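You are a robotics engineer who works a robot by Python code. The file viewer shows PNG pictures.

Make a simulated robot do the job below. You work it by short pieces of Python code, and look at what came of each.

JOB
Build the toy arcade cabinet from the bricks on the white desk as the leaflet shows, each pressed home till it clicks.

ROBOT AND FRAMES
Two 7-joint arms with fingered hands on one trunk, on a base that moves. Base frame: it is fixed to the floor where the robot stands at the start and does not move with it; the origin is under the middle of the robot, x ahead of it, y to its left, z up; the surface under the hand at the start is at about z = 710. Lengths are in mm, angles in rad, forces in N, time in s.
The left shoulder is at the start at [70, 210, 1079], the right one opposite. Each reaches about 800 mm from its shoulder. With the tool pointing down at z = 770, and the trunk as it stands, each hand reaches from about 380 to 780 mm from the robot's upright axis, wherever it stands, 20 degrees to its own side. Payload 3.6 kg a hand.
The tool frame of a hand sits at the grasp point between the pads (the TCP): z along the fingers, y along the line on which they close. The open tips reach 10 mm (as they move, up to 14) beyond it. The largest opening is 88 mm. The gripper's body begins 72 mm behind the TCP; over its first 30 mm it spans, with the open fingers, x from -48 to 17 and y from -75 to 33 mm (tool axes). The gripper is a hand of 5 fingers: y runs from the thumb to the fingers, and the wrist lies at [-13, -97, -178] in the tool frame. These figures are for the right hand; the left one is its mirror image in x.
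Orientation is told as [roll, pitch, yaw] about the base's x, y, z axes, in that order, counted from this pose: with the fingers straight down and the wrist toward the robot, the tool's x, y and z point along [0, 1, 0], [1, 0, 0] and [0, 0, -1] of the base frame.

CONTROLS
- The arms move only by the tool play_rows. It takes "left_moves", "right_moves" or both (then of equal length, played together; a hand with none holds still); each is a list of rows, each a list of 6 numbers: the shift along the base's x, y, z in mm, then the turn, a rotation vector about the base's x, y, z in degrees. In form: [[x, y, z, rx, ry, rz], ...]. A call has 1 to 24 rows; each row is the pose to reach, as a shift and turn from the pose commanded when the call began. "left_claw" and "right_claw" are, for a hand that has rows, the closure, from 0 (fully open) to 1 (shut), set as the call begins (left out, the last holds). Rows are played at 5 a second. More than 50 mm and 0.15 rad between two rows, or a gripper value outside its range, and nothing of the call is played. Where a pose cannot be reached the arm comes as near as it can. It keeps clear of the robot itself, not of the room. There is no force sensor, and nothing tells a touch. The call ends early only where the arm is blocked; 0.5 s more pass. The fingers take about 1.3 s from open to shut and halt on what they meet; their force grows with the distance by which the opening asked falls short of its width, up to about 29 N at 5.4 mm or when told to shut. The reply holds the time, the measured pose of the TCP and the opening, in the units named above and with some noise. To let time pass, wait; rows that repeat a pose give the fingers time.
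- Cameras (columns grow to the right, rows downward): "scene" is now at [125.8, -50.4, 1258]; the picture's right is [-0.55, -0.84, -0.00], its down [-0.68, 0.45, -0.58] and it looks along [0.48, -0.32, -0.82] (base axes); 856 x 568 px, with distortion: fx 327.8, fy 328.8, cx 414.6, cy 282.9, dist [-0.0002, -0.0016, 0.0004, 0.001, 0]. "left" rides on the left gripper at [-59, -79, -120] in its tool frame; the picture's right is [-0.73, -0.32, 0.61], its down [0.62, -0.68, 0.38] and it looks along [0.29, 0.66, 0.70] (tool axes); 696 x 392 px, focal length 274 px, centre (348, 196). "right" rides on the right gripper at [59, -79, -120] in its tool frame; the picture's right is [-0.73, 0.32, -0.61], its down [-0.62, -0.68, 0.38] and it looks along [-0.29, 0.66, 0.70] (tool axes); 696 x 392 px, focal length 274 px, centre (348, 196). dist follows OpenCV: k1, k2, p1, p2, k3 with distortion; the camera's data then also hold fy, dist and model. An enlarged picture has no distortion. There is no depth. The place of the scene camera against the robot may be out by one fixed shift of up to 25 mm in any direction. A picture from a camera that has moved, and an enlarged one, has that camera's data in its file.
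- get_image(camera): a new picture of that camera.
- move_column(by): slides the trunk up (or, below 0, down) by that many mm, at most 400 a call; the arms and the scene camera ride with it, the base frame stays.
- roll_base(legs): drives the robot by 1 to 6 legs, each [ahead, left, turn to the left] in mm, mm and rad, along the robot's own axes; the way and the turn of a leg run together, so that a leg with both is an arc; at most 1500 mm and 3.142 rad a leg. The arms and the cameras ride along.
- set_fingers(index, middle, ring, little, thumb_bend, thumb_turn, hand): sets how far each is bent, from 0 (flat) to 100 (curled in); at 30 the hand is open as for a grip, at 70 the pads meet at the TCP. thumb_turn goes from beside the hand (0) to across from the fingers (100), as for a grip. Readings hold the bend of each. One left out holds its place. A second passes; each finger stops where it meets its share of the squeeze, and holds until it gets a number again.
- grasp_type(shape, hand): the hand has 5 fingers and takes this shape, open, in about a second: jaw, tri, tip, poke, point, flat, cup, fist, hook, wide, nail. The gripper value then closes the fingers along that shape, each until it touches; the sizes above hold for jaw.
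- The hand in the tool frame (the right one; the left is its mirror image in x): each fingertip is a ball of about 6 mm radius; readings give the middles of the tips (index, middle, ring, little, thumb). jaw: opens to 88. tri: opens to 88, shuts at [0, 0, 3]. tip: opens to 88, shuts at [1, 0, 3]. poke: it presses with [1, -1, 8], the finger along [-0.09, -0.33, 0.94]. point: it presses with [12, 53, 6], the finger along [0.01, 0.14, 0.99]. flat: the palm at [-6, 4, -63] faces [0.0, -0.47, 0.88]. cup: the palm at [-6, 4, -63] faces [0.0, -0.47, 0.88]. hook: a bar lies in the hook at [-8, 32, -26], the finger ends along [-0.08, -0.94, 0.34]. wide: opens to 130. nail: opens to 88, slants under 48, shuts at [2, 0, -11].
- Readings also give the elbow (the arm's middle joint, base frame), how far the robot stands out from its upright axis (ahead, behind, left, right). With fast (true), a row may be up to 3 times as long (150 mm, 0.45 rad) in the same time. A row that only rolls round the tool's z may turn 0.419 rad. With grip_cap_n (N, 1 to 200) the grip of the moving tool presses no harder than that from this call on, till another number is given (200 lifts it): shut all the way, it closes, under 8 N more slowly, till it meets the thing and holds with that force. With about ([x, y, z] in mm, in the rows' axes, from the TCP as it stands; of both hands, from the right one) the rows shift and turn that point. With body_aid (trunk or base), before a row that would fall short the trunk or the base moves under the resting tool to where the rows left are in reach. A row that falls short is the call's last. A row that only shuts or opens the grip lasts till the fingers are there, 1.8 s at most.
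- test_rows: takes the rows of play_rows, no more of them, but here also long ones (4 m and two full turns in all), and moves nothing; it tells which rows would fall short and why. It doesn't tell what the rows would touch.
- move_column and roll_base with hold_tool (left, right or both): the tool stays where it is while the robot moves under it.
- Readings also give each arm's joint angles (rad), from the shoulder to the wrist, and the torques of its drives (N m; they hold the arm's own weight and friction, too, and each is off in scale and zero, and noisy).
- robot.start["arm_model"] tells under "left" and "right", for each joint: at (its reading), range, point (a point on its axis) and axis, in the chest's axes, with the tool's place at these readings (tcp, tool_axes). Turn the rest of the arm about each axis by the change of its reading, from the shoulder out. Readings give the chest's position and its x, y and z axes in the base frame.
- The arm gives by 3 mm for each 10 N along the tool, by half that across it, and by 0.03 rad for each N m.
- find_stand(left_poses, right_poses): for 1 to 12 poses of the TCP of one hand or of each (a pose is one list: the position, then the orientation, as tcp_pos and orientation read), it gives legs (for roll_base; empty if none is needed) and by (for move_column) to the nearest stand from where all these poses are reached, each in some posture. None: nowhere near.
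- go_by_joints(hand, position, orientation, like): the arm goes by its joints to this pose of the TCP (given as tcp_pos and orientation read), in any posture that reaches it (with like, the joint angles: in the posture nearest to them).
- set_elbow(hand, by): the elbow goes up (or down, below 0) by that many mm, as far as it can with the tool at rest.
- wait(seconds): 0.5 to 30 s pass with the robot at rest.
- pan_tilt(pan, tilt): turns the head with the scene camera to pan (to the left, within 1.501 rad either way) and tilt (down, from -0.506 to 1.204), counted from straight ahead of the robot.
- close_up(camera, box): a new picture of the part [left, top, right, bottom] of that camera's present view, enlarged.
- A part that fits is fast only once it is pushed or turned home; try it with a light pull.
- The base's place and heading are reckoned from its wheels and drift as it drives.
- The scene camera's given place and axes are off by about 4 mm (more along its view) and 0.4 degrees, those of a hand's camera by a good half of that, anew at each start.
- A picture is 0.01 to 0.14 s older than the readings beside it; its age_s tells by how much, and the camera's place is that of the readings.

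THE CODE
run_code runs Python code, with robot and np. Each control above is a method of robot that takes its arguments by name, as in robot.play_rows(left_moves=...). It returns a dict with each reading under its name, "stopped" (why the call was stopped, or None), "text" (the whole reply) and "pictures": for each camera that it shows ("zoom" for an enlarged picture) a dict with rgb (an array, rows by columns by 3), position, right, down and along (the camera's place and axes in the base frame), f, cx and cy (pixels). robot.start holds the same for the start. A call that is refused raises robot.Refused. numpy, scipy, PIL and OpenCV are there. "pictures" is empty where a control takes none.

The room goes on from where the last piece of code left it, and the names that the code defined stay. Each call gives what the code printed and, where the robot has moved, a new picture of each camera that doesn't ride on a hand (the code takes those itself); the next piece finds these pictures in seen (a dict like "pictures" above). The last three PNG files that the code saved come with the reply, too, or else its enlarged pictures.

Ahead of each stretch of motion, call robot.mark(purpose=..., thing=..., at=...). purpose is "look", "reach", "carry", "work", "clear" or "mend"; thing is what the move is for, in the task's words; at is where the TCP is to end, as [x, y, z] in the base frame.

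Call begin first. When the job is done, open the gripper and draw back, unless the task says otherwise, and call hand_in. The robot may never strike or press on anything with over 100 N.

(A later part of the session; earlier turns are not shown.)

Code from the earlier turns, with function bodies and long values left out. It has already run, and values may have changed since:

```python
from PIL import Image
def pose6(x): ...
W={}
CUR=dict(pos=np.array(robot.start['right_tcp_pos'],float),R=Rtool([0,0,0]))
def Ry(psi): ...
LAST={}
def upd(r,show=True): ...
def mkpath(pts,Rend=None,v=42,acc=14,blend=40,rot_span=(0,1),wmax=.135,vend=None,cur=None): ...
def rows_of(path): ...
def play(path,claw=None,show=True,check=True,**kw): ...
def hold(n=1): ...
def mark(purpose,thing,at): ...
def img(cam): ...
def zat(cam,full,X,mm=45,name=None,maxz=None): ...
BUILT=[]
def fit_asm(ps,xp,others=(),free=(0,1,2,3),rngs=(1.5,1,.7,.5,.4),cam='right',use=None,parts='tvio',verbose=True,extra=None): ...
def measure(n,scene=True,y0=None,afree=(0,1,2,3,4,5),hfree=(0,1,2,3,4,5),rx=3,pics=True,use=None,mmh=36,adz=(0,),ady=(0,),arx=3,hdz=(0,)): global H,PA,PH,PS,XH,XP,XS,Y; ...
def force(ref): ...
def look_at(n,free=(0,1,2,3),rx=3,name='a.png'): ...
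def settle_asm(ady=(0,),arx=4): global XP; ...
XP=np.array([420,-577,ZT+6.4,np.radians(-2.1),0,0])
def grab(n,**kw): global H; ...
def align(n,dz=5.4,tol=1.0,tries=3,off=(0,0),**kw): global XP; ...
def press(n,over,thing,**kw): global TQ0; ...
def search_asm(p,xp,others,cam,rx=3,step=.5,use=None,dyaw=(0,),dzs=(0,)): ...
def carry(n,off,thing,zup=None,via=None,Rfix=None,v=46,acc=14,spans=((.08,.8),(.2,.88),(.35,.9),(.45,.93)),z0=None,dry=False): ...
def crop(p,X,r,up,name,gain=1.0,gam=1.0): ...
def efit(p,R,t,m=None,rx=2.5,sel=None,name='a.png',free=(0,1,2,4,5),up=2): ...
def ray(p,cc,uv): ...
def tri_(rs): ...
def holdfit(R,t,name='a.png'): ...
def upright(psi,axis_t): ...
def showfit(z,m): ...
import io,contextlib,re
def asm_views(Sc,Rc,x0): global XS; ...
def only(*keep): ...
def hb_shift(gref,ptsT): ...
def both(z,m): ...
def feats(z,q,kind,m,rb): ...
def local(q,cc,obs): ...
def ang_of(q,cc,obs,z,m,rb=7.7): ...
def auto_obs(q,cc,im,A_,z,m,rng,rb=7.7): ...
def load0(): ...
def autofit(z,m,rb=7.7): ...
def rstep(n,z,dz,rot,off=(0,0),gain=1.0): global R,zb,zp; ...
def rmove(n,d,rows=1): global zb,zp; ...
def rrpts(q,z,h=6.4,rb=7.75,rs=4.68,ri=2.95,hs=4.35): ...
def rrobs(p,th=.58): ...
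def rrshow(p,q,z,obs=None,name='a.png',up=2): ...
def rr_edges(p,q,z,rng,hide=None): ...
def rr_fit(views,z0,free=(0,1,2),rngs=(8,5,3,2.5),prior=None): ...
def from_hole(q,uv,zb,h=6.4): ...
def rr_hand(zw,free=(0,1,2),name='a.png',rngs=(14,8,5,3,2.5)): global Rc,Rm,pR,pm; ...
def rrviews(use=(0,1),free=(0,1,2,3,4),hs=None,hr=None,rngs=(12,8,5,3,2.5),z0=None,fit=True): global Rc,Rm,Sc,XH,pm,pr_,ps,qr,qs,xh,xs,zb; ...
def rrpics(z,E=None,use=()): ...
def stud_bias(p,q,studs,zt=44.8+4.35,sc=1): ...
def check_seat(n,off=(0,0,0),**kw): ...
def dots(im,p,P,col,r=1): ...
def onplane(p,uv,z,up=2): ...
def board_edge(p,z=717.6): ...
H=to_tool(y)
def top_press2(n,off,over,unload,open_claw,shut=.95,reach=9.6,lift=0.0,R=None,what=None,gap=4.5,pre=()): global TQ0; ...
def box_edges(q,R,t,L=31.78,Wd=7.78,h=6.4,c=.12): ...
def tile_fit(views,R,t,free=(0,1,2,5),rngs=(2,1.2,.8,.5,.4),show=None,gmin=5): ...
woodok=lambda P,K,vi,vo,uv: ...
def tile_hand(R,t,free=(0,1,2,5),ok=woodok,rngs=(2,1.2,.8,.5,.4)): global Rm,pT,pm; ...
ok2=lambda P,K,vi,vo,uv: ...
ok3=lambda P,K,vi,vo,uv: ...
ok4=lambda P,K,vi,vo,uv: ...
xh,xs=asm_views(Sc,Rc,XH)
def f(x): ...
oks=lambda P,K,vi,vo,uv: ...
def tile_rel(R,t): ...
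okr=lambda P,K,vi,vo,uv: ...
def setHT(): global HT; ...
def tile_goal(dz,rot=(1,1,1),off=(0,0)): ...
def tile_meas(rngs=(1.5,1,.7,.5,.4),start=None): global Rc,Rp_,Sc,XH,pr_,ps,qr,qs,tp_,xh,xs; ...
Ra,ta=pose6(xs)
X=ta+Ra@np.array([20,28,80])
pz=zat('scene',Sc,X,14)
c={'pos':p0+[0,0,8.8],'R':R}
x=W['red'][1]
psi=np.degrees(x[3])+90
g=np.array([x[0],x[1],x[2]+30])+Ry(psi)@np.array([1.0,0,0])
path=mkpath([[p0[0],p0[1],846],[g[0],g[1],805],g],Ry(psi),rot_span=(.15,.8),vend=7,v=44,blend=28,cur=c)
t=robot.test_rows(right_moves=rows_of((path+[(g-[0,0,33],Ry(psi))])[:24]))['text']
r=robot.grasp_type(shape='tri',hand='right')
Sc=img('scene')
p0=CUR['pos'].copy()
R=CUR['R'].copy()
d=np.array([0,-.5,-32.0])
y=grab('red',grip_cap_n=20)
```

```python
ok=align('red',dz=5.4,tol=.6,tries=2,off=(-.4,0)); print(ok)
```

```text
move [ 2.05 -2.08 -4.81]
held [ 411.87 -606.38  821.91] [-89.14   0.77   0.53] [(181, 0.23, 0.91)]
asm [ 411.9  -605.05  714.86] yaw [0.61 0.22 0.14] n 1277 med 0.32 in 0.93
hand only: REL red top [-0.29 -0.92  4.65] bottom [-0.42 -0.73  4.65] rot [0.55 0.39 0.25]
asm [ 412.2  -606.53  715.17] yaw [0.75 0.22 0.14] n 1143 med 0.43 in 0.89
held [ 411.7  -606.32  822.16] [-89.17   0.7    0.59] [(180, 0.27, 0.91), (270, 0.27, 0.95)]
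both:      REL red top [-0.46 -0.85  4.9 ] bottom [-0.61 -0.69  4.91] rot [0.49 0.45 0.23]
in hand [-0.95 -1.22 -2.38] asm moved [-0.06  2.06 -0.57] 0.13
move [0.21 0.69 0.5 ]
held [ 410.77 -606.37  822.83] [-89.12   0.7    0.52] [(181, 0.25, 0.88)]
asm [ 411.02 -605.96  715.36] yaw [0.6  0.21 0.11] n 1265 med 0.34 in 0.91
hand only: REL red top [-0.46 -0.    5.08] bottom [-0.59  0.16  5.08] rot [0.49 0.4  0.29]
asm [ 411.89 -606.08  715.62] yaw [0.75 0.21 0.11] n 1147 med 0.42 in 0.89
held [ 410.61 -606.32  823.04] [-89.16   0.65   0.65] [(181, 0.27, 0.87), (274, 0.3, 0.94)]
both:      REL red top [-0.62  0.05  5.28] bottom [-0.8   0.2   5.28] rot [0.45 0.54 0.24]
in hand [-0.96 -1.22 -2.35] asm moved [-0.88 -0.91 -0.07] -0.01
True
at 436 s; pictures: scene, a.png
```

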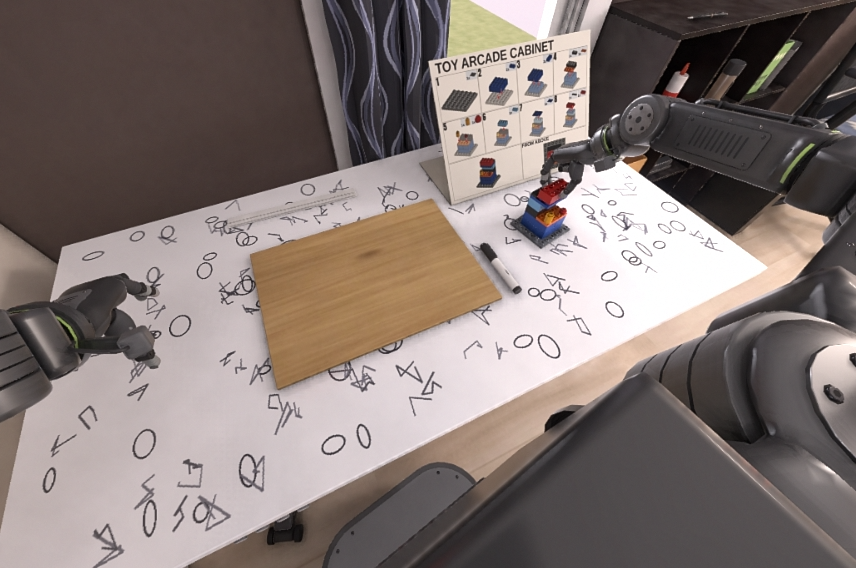

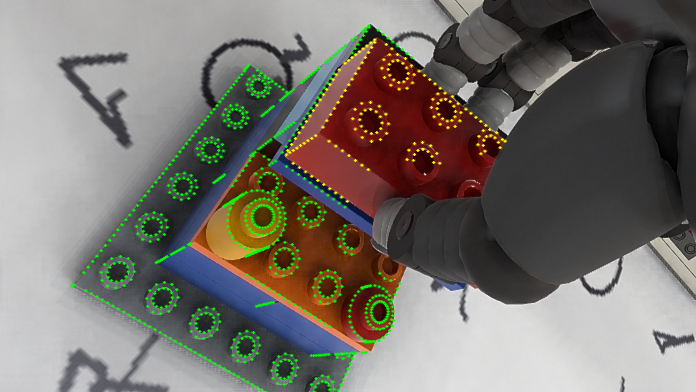

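```python
press('red',0.5,'the red brick')
```

```text
[ 0.79 -0.17 -5.78]
t 436.8 stop None | tcp [ 411.6 -606.6  817.1] err [-1.54 -0.32  1.58] rot err deg [-0.21  0.45 -0.39] | w 21.8 chest z 1081.9
   q [1.707, 1.667, -1.963, 1.447, 1.85, -0.705, -0.405] tq [2.29, -1.7, 3.39, 0.18, -0.1, -0.05, -0.03] 
   tips [[8.3, 17.8, 3.5], [-8.0, 17.5, 2.4], [-21.1, -4.3, -54.7], [-30.6, -4.1, -59.2], [1.8, -20.0, 1.8]] bend [59.0, 59.0, 100.0, 100.0, 57.0, 100.0]
F [ 2.09 -0.48 -8.55]
held [ 410.59 -607.65  819.78] [-89.2    0.08   0.34] [(181, 0.25, 0.87)]
asm [ 409.97 -607.33  714.11] yaw [0.74 0.17 0.19] n 1244 med 0.34 in 0.92
hand only: REL red top [ 0.28 -0.    3.27] bottom [ 0.23 -0.03  3.27] rot [-0.09  0.15  0.06]
asm [ 412.   -607.48  714.89] yaw [0.75 0.17 0.19] n 1107 med 0.43 in 0.89
held [ 410.38 -607.59  820.01] [-89.23   0.06   0.51] [(180, 0.28, 0.89), (278, 0.31, 0.91)]
both:      REL red top [0.07 0.06 3.5 ] bottom [-0.04  0.03  3.5 ] rot [-0.11  0.33  0.02]
in hand [-0.92 -1.24 -2.92] asm moved [-1.93 -2.28 -1.32] 0.13
at 437 s; pictures: scene, b.png, a.png
```

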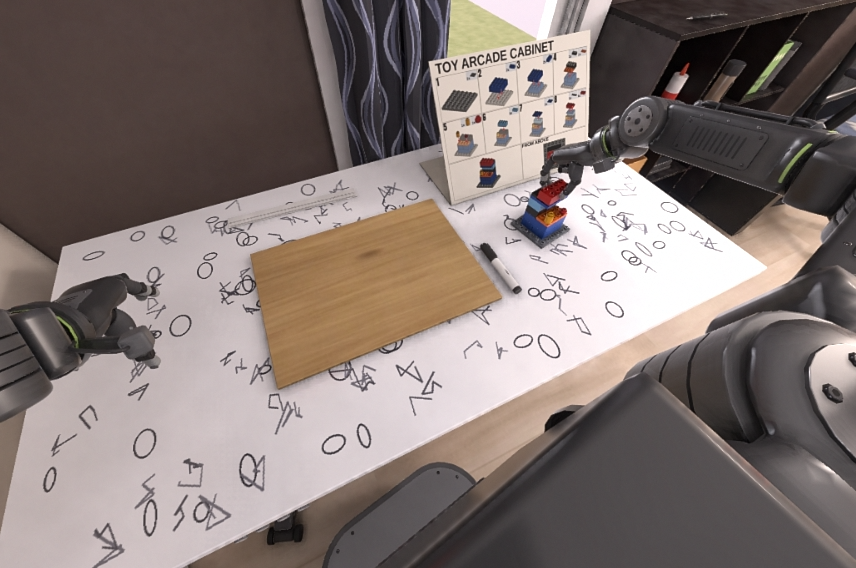

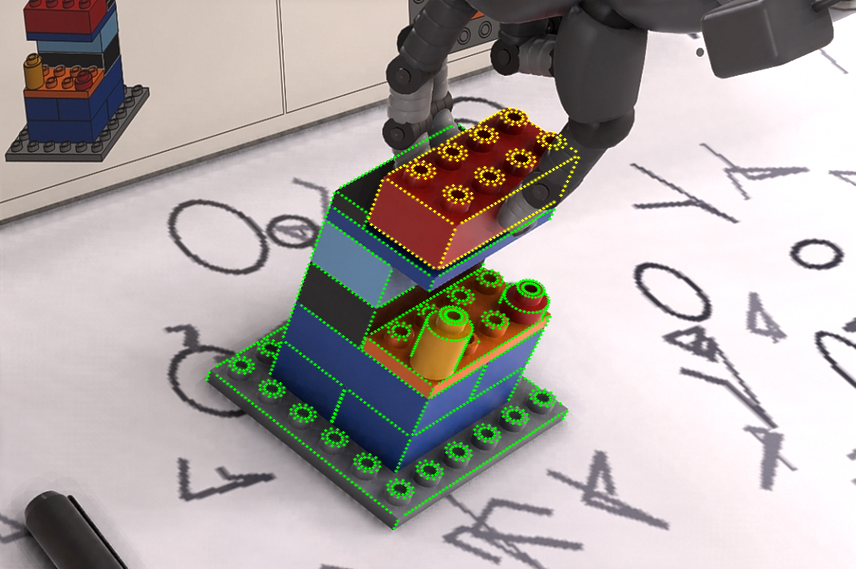

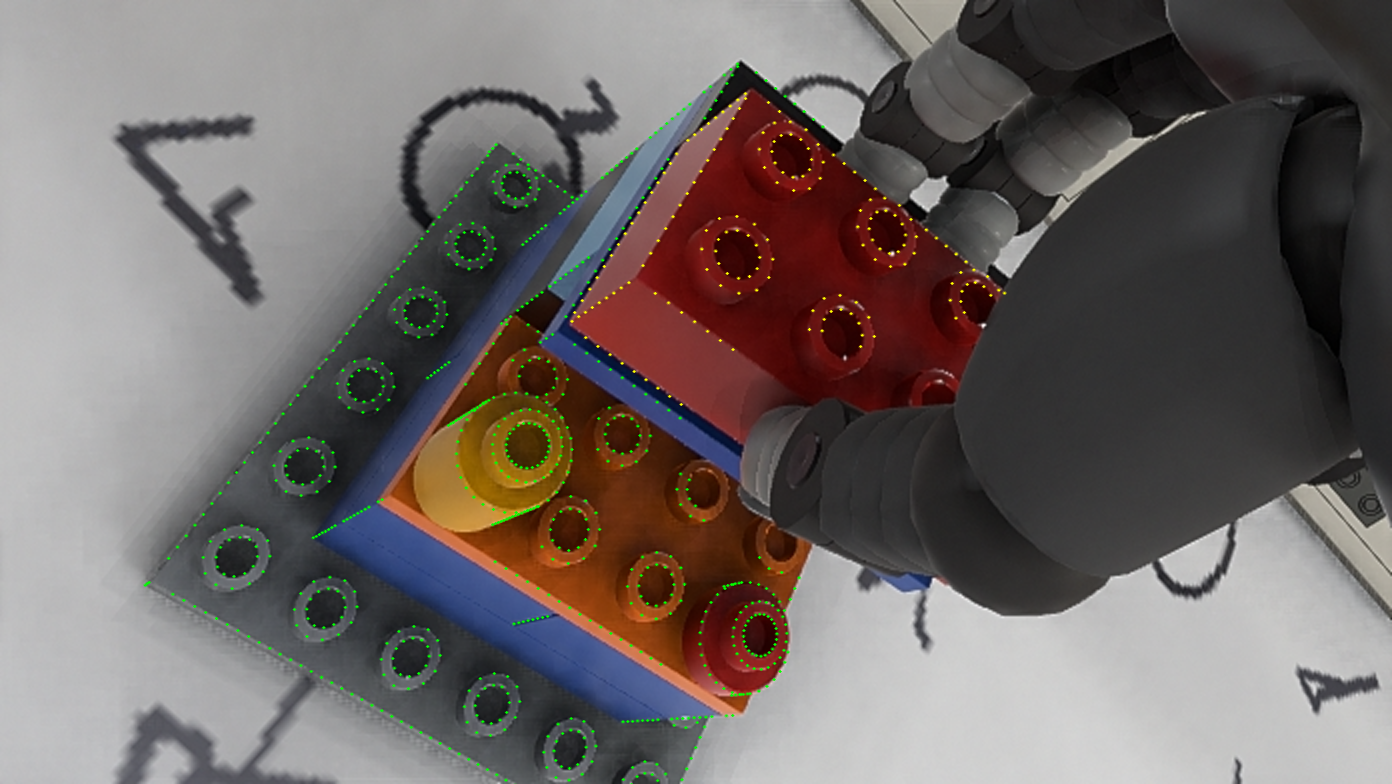

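```python
XP[:2]=[411.9,-607.2]; XP[3]=np.radians(.75)
top_press2('red',(1.5,0),18,2.6,.45,lift=3.2,R=Ry(.7),what='press the red brick home',gap=5.5)
check_seat('red')
```

```text
t 442.2 stop None | tcp [ 416.5 -606.3  829. ] err [ 3.1   0.88 12.02] rot err deg [-0.11 -0.34 -0.3 ] | w 6.2 chest z 1081.6
   q [1.693, 1.665, -1.923, 1.452, 1.812, -0.714, -0.368] tq [-4.2, 0.36, -4.05, -0.04, -0.86, -3.02, -0.22] 
   tips [[6.5, 1.8, -0.3], [-8.2, 2.0, -0.6], [-21.4, -6.0, -49.4], [-30.4, -7.2, -53.5], [-1.2, -3.5, -0.3]] bend [73.0, 72.0, 97.0, 98.0, 68.0, 100.0]
F [ -6.04   1.23 -19.81]
held [ 411.07 -607.52  817.86] [-88.88  -0.1    0.2 ] [(217, 0.28, 0.89)]
asm [ 410.58 -607.17  715.49] yaw [1.06 0.22 0.12] n 1241 med 0.32 in 0.94
hand only: REL red top [ 0.28  0.03 -0.03] bottom [ 0.25 -0.08 -0.03] rot [-0.32  0.09  0.06]
asm [ 411.91 -607.87  714.9 ] yaw [1.24 0.22 0.12] n 1113 med 0.39 in 0.9
held [ 410.96 -607.5   817.99] [-88.77  -0.     0.07] [(219, 0.35, 0.87), (260, 0.32, 0.92)]
both:      REL red top [0.17 0.06 0.1 ] bottom [ 0.18 -0.02  0.1 ] rot [-0.22 -0.05  0.17]
in hand [-1.14 -5.62 10.98] asm moved [-1.32  0.03  0.06] 0.31
at 442 s; pictures: scene, b.png, a.png
```

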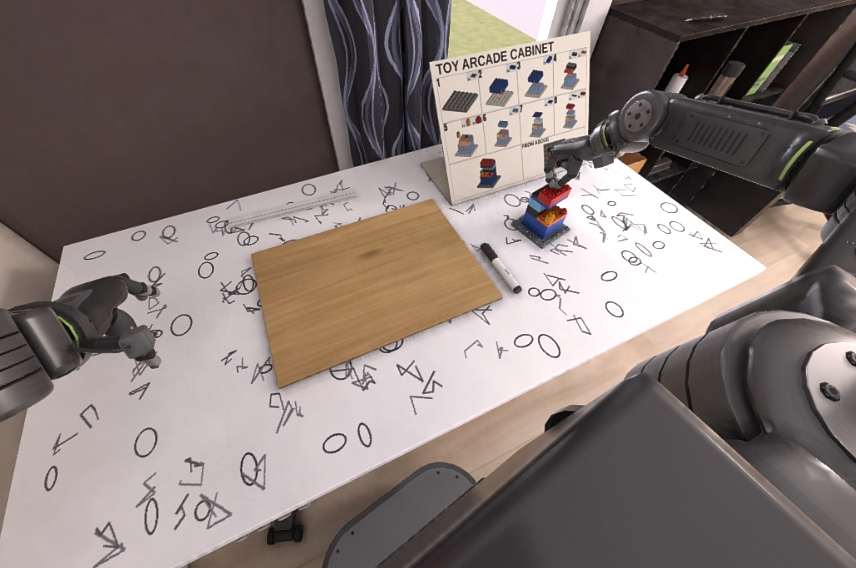

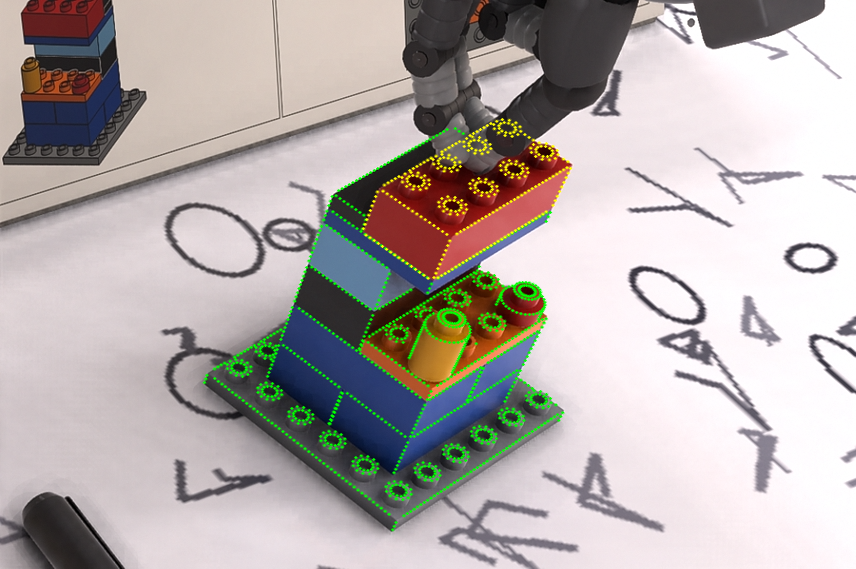

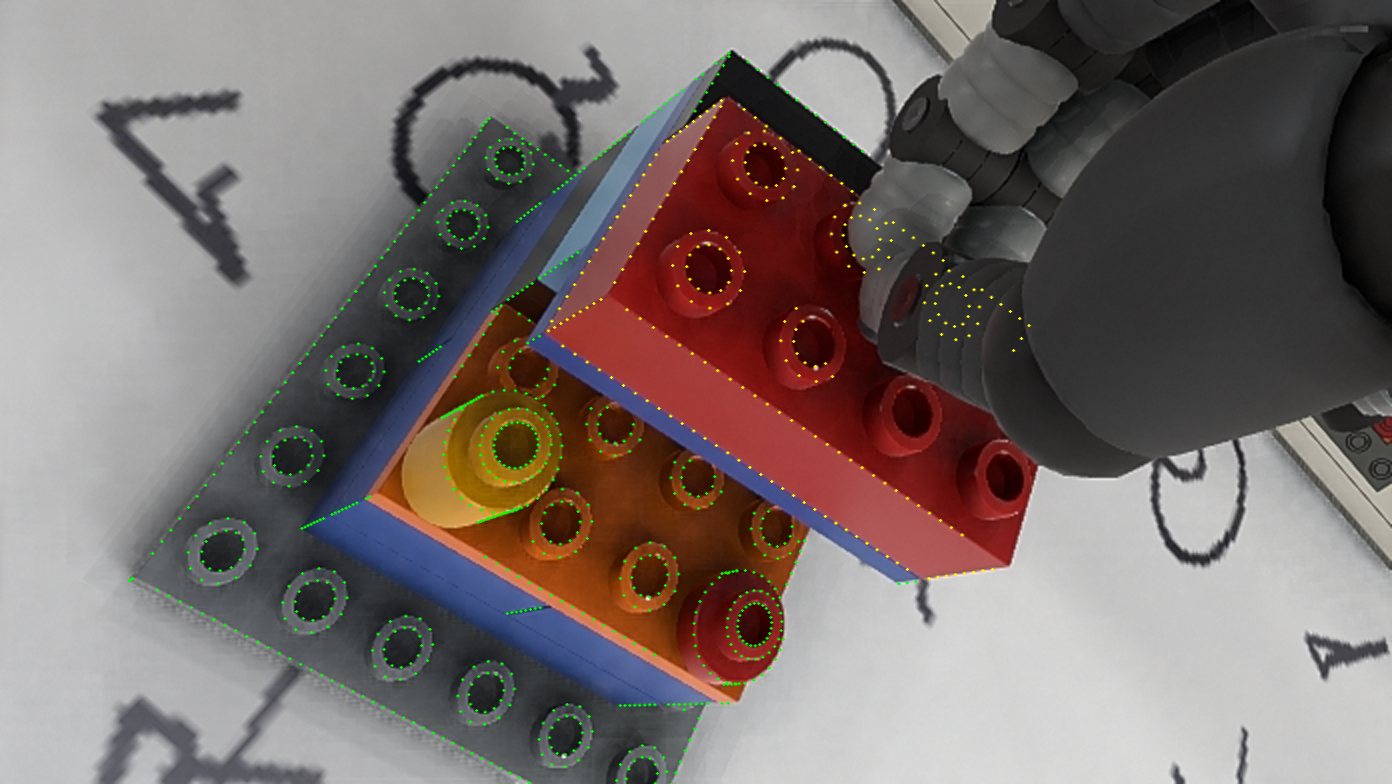

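```python
BUILT.append('red'); XP[:2]=[411.9,-607.6]; XP[3]=np.radians(1.2)
Sc=img('scene'); Ra,ta=pose6(XP); X=ta+Ra@np.array([0,10,72]); pz=zat('scene',Sc,X,14); crop(pz,X,170,4,'a.png',1.3,.75)
Rc=img('right'); X=ta+Ra@np.array([-16,5,80]); pz=zat('right',Rc,X,26); Image.fromarray((255*(pz['rgb']/255.)**.7).astype('uint8')).resize((1392,784),Image.BICUBIC).save('b.png')
```

```text
at 442 s; pictures: a.png, b.png
```

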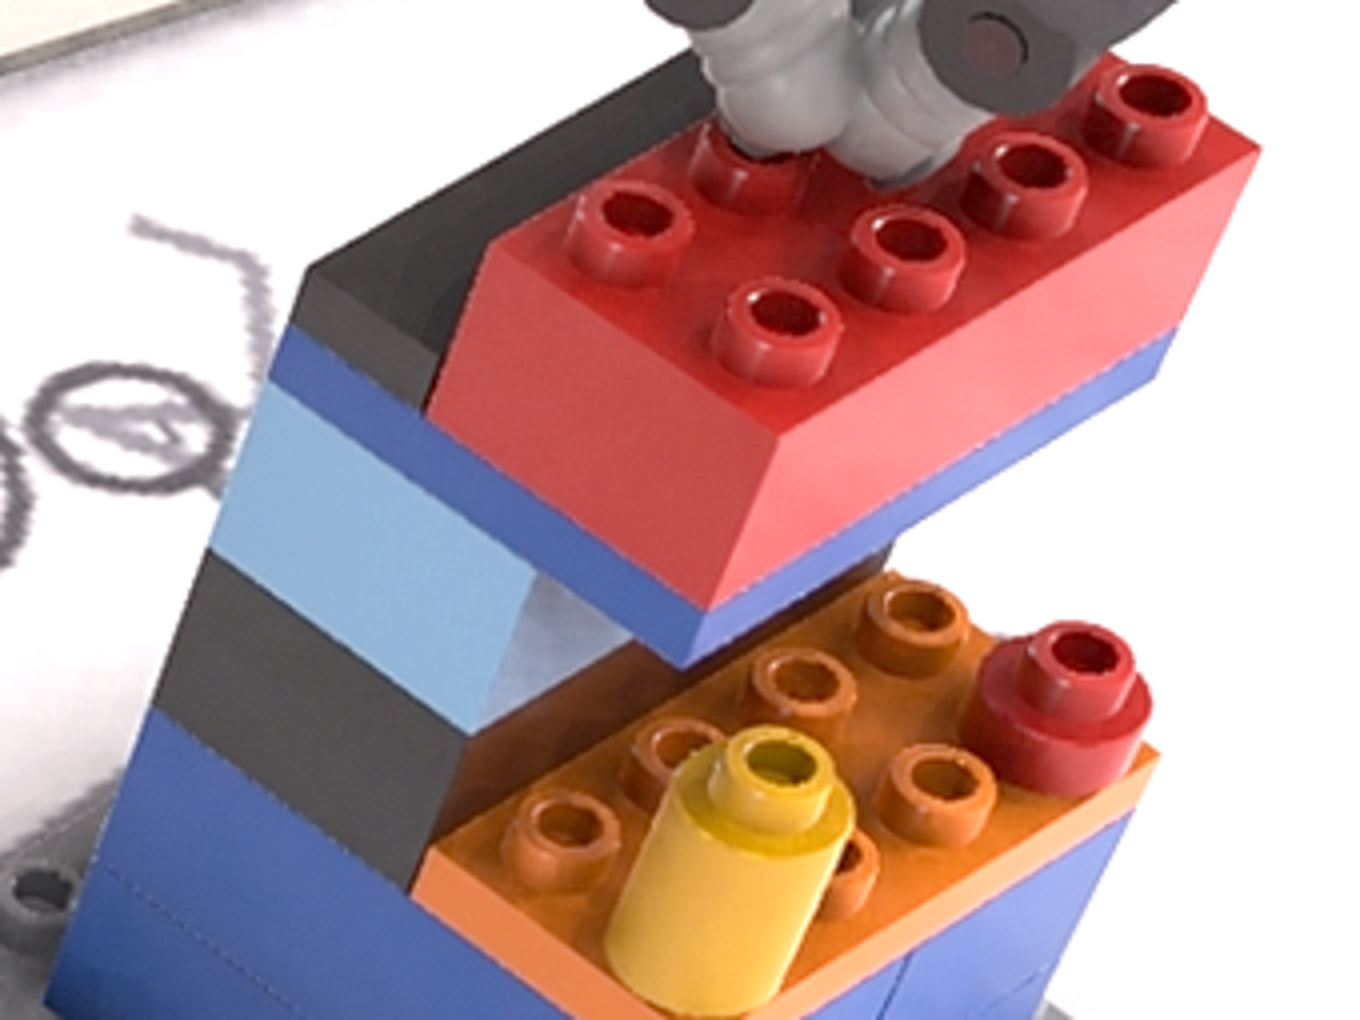

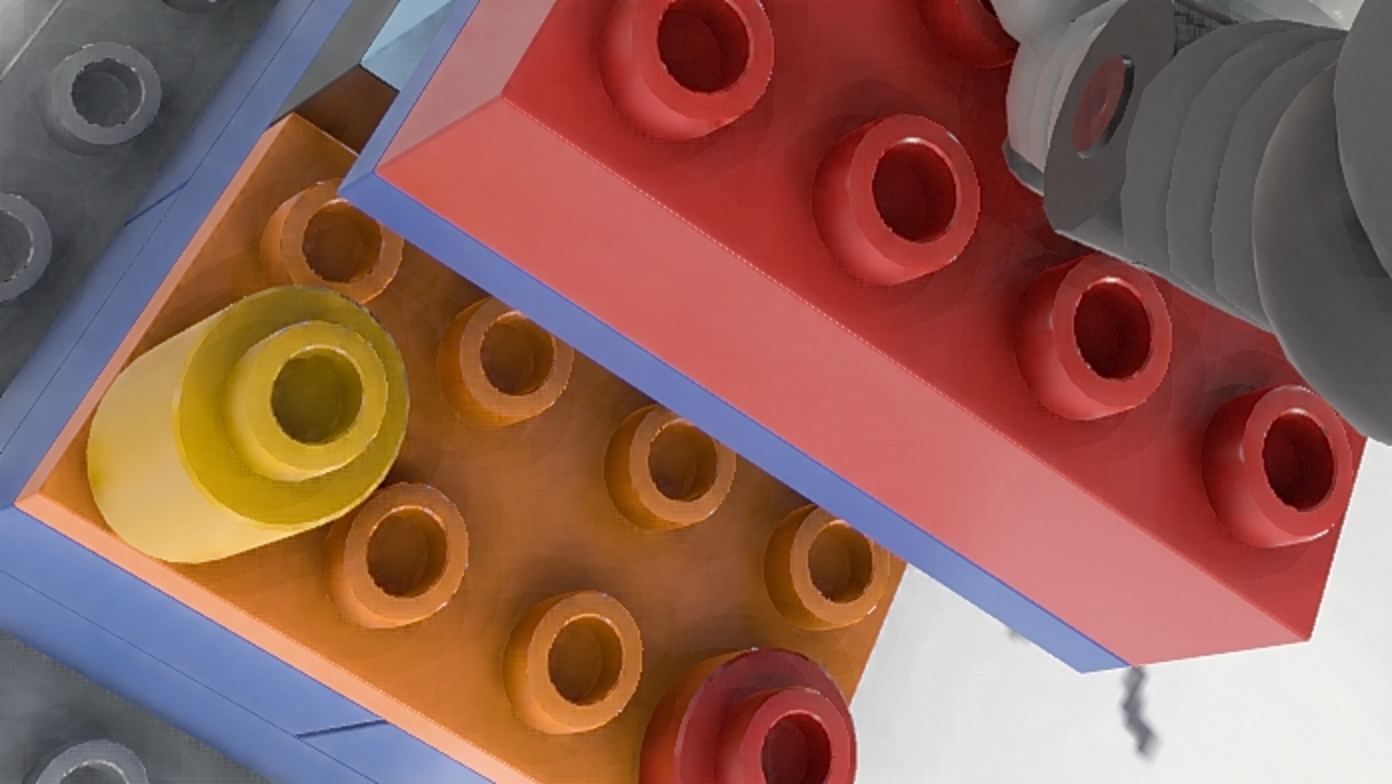

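```python
p0=CUR['pos'].copy(); R=CUR['R'].copy(); g=np.array([412.9,-606.9,817.2]); print(p0)
mark('work','check the fit of the red brick with a light pull',g+[0,0,4])
play([(p0+[0,0,z],R) for z in (7,15,22)],show=False)
p1=CUR['pos'].copy(); top=np.r_[g[:2],p1[2]]
play([(p1+(top-p1)*s+[0,0,1],R) for s in (.4,.8,1)]+[(top+(g-top)*s,R) for s in (.3,.75,1)],claw=.45)
check_seat('red',pics=False)
```

```text
[ 413.4  -607.18  816.98]
t 445.3 stop None | tcp [ 411.8 -606.7  818. ] err [-1.1  0.2  0.8] rot err deg [-0.18  0.4  -0.24] | w 46.9 chest z 1081.0
   q [1.665, 1.672, -1.916, 1.466, 1.806, -0.703, -0.363] tq [4.38, -1.41, 5.67, 0.33, 0.1, 0.7, -0.02] 
   tips [[7.2, 29.7, 3.5], [-7.1, 30.2, 4.7], [-20.9, -5.3, -46.7], [-30.7, -6.9, -51.9], [-0.2, -31.2, 3.2]] bend [48.0, 48.0, 95.0, 96.0, 49.0, 100.0]
held [ 411.38 -607.73  815.86] [-88.72   0.04   0.34] [(26, 0.06, 1.0)]
asm [ 410.33 -607.54  714.53] yaw [1.   0.02 0.16] n 1365 med 0.34 in 0.91
hand only: REL red top [ 0.77 -0.18 -1.07] bottom [ 0.71 -0.17 -1.07] rot [0.03 0.19 0.28]
asm [ 411.4  -607.13  715.81] yaw [1.15 0.02 0.16] n 1423 med 0.46 in 0.89
held [ 409.31 -604.69  819.23] [-88.53   0.68   0.97] [(128, 1.04, 0.49), (284, 0.5, 0.85)]
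both:      REL red top [-1.26  2.9   2.29] bottom [-1.52  3.13  2.3 ] rot [0.68 0.79 0.47]
in hand [ 2.03 -2.48 -1.22] asm moved [-1.57  0.06 -0.9 ] -0.2
at 445 s; pictures: scene, a.png
```

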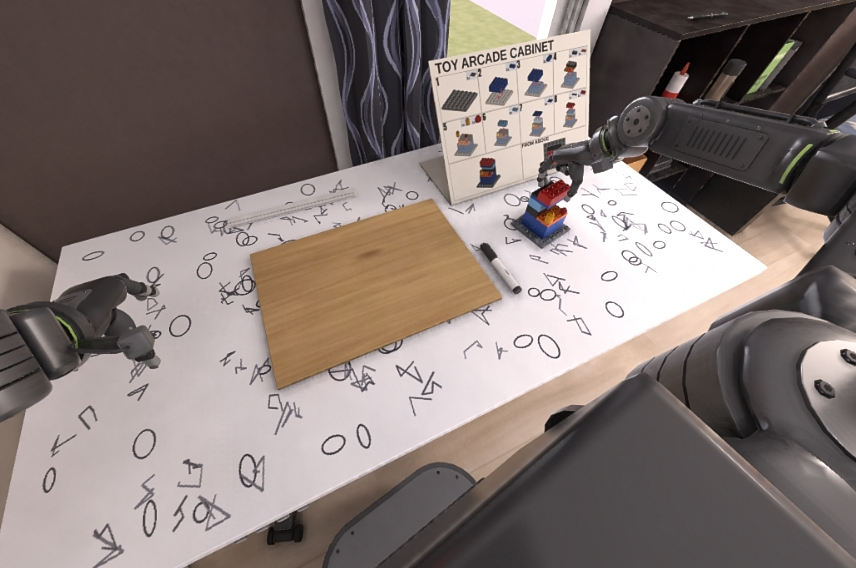

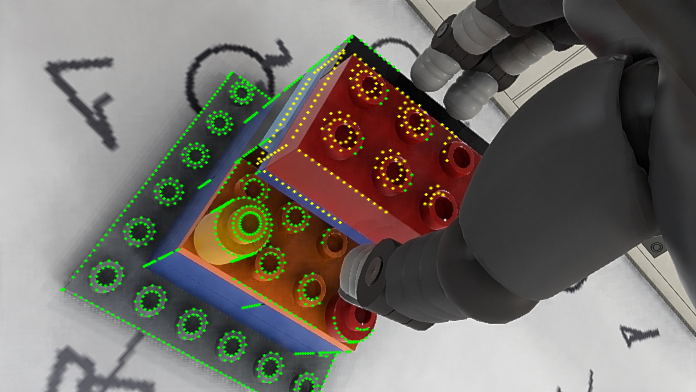

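```python
def asm6(name=None):
    Sc=img('scene'); pz=zat('scene',Sc,XP[:3]+[0,0,52],85); return pz
pA=asm6()
p0=CUR['pos'].copy(); g=p0+[-.8,-.3,-1.7]
play([(g,R)]*5,claw=1.0,grip_cap_n=14)
pB=asm6(); TQ0=LAST['right_joint torques']
play([(g+[0,0,2.5],R),(g+[0,0,5.0],R)]); print(force(TQ0))
pC=asm6()
Image.fromarray(np.hstack([k['rgb'][:,180:640] for k in (pB,pC)])).resize((1840,1136),Image.BICUBIC).save('a.png')
for pz,dzs in((pB,(0,)),(pC,(0,2,4,6))):
    best=None
    for dz in dzs:
        f=io.StringIO()
        with contextlib.redirect_stdout(f):
            x1=search_asm(pz,XP+[0,0,dz,0,0,0],[],'scene',3,dyaw=(-1,0,1)); x1,_=fit_asm(pz,x1,free=(0,1,2,3),cam='scene',rngs=(1,.8,.6,.5,.4))
        print(dz,f.getvalue().strip().splitlines()[-1])
```

```text
t 446.8 stop None | tcp [ 411.6 -607.   815.9] err [-0.5  0.2  0.4] rot err deg [-0.18  0.4  -0.24] | w 25.9 chest z 1081.0
   q [1.662, 1.672, -1.92, 1.468, 1.81, -0.696, -0.367] tq [5.08, -0.86, 6.26, 0.04, 0.12, 0.61, 0.0] 
   tips [[7.8, 18.5, 2.2], [-8.4, 19.9, 3.2], [-20.9, -5.4, -48.4], [-29.7, -6.7, -54.9], [0.9, -19.7, 2.3]] bend [58.0, 59.0, 97.0, 99.0, 57.0, 100.0]
t 447.8 stop None | tcp [ 412.  -607.6  819.9] err [-0.1 -0.4 -0.6] rot err deg [-0.18  0.4  -0.24] | w 25.4 chest z 1081.0
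   q [1.665, 1.676, -1.911, 1.466, 1.806, -0.709, -0.365] tq [5.37, -0.75, 6.58, 0.46, 0.03, 0.67, 0.05] 
   tips [[6.6, 18.6, 3.0], [-7.3, 17.7, 2.6], [-20.6, -5.5, -54.6], [-30.4, -5.1, -57.9], [-1.0, -20.6, 2.0]] bend [59.0, 59.0, 100.0, 100.0, 57.0, 100.0]
[-0.94  0.85  1.49]
0 asm [ 410.18 -607.13  716.27] yaw [1.16 0.   0.  ] n 1407 med 0.46 in 0.86
0 asm [ 410.23 -607.52  720.09] yaw [0.5 0.  0. ] n 1406 med 0.45 in 0.85
2 asm [ 410.23 -607.52  720.09] yaw [0.5 0.  0. ] n 1406 med 0.45 in 0.85
4 asm [ 410.23 -607.52  720.09] yaw [0.5 0.  0. ] n 1406 med 0.45 in 0.85
6 asm [ 410.23 -607.52  720.09] yaw [0.5 0.  0. ] n 1406 med 0.45 in 0.85
at 448 s; pictures: scene, a.png
```

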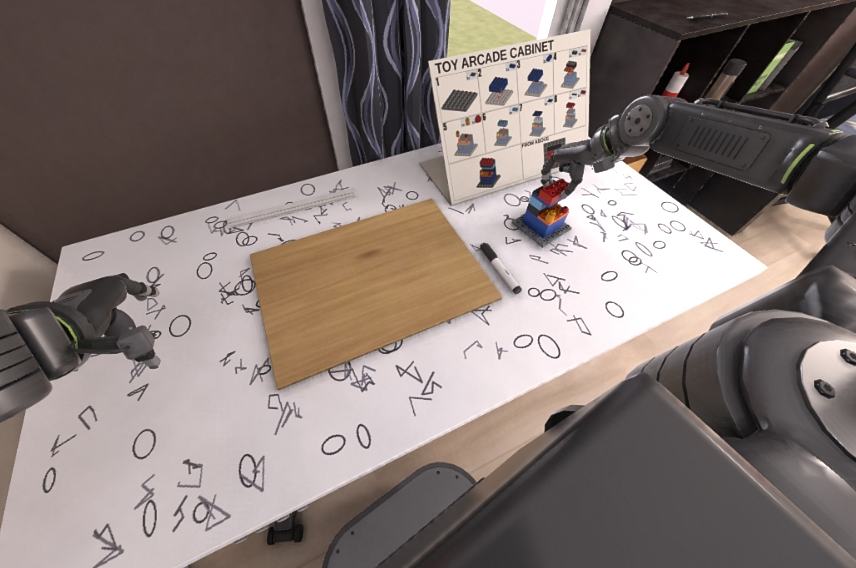

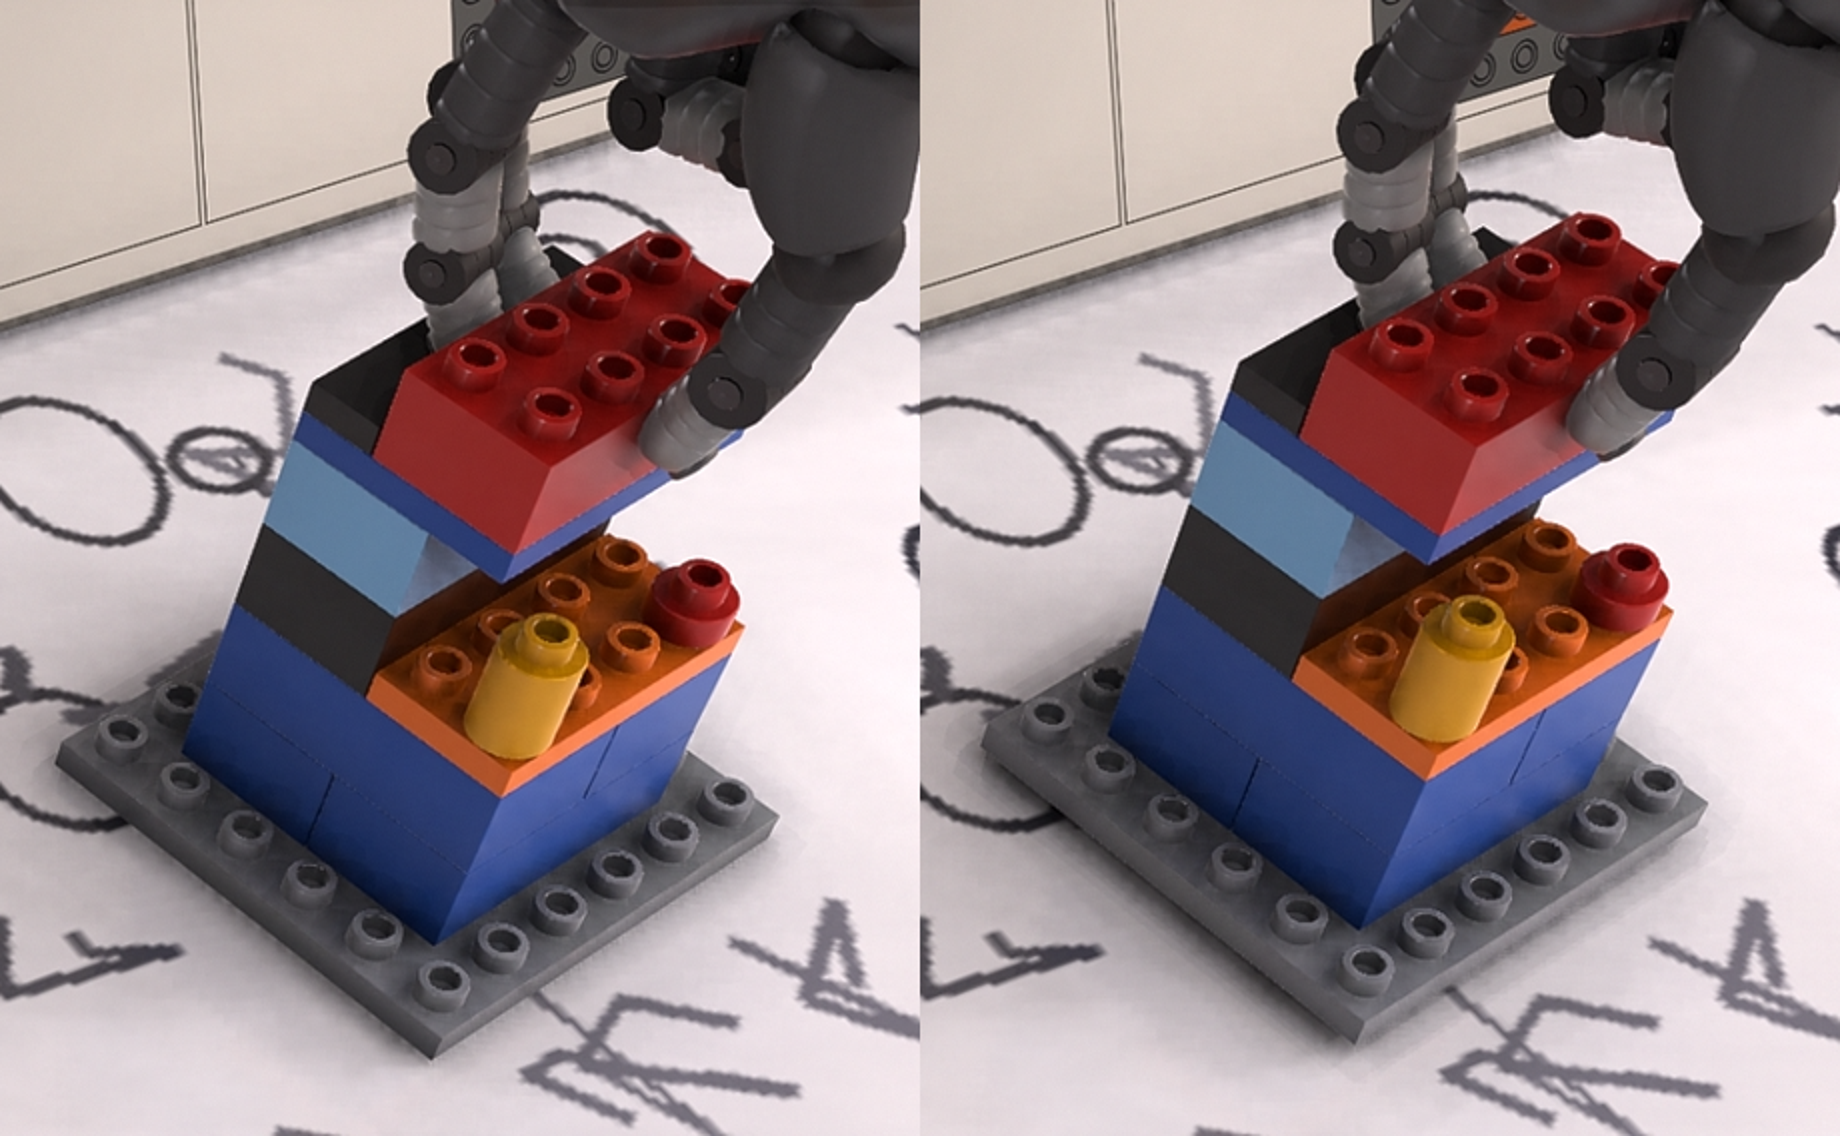

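```python
p0=CUR['pos'].copy(); gd=p0+[0,0,-5.2]; end=np.array([345,-650,905.])
c={'pos':gd+[0,0,10],'R':R}
path=mkpath([[gd[0],gd[1],870],end],R,vend=6,v=36,blend=25,cur=c)
t=robot.test_rows(right_moves=rows_of(path))['text']; print(t[:150]); assert 'every row' in t
play([(p0+[0,0,-3],R),(gd,R)],show=False)
mark('clear','the toy arcade cabinet',end)
play([(gd,R),(gd,R),(gd+[0,0,3],R),(gd+[0,0,10],R)],claw=.4,grip_cap_n=200,show=False)
play(path,claw=0.0)
ps=settle_asm(); Sc=img('scene')
Image.fromarray(robot.close_up(camera='scene',box=[455,140,615,250])['pictures']['zoom']['rgb']).resize((1712,1136),Image.BICUBIC).save('a.png')
Image.fromarray(robot.close_up(camera='scene',box=[420,30,620,165])['pictures']['zoom']['rgb']).resize((1712,1136),Image.BICUBIC).save('b.png')
Rc=img('right'); Image.fromarray(zat('right',Rc,XP[:3]+[0,0,55],70)['rgb']).resize((1392,784),Image.BICUBIC).save('c.png')
print(LAST['left_width'],LAST['right_width'])
```

```text
every row is in reach
right fingertips at the last pose, as now bent (base frame): [[363.0, -643.0, 902.0], [363.0, -657.0, 902.0], [340.0, -671.0, 95
t 452.7 stop None | tcp [ 344.8 -650.4  905.3] err [-0.2 -0.4  0.3] rot err deg [-0.18  0.4  -0.24] | w 82.0 chest z 1081.4
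   q [1.805, 1.857, -1.703, 1.47, 1.777, -1.073, -0.483] tq [2.84, -2.75, 6.15, 0.63, 0.17, 0.5, -0.01] 
   tips [[7.5, 49.3, 2.7], [-6.8, 50.1, 3.9], [-20.3, -6.4, -47.3], [-30.9, -7.1, -51.5], [0.9, -50.3, 1.3]] bend [30.0, 30.0, 95.0, 97.0, 34.0, 97.0]
asm [ 410.75 -607.84  715.43] yaw [0.45 0.   0.  ] n 1444 med 0.47 in 0.86
asm shift [-1.15 -0.24] -0.75
81.1 82.0
at 453 s; pictures: scene, a.png, b.png, c.png
```

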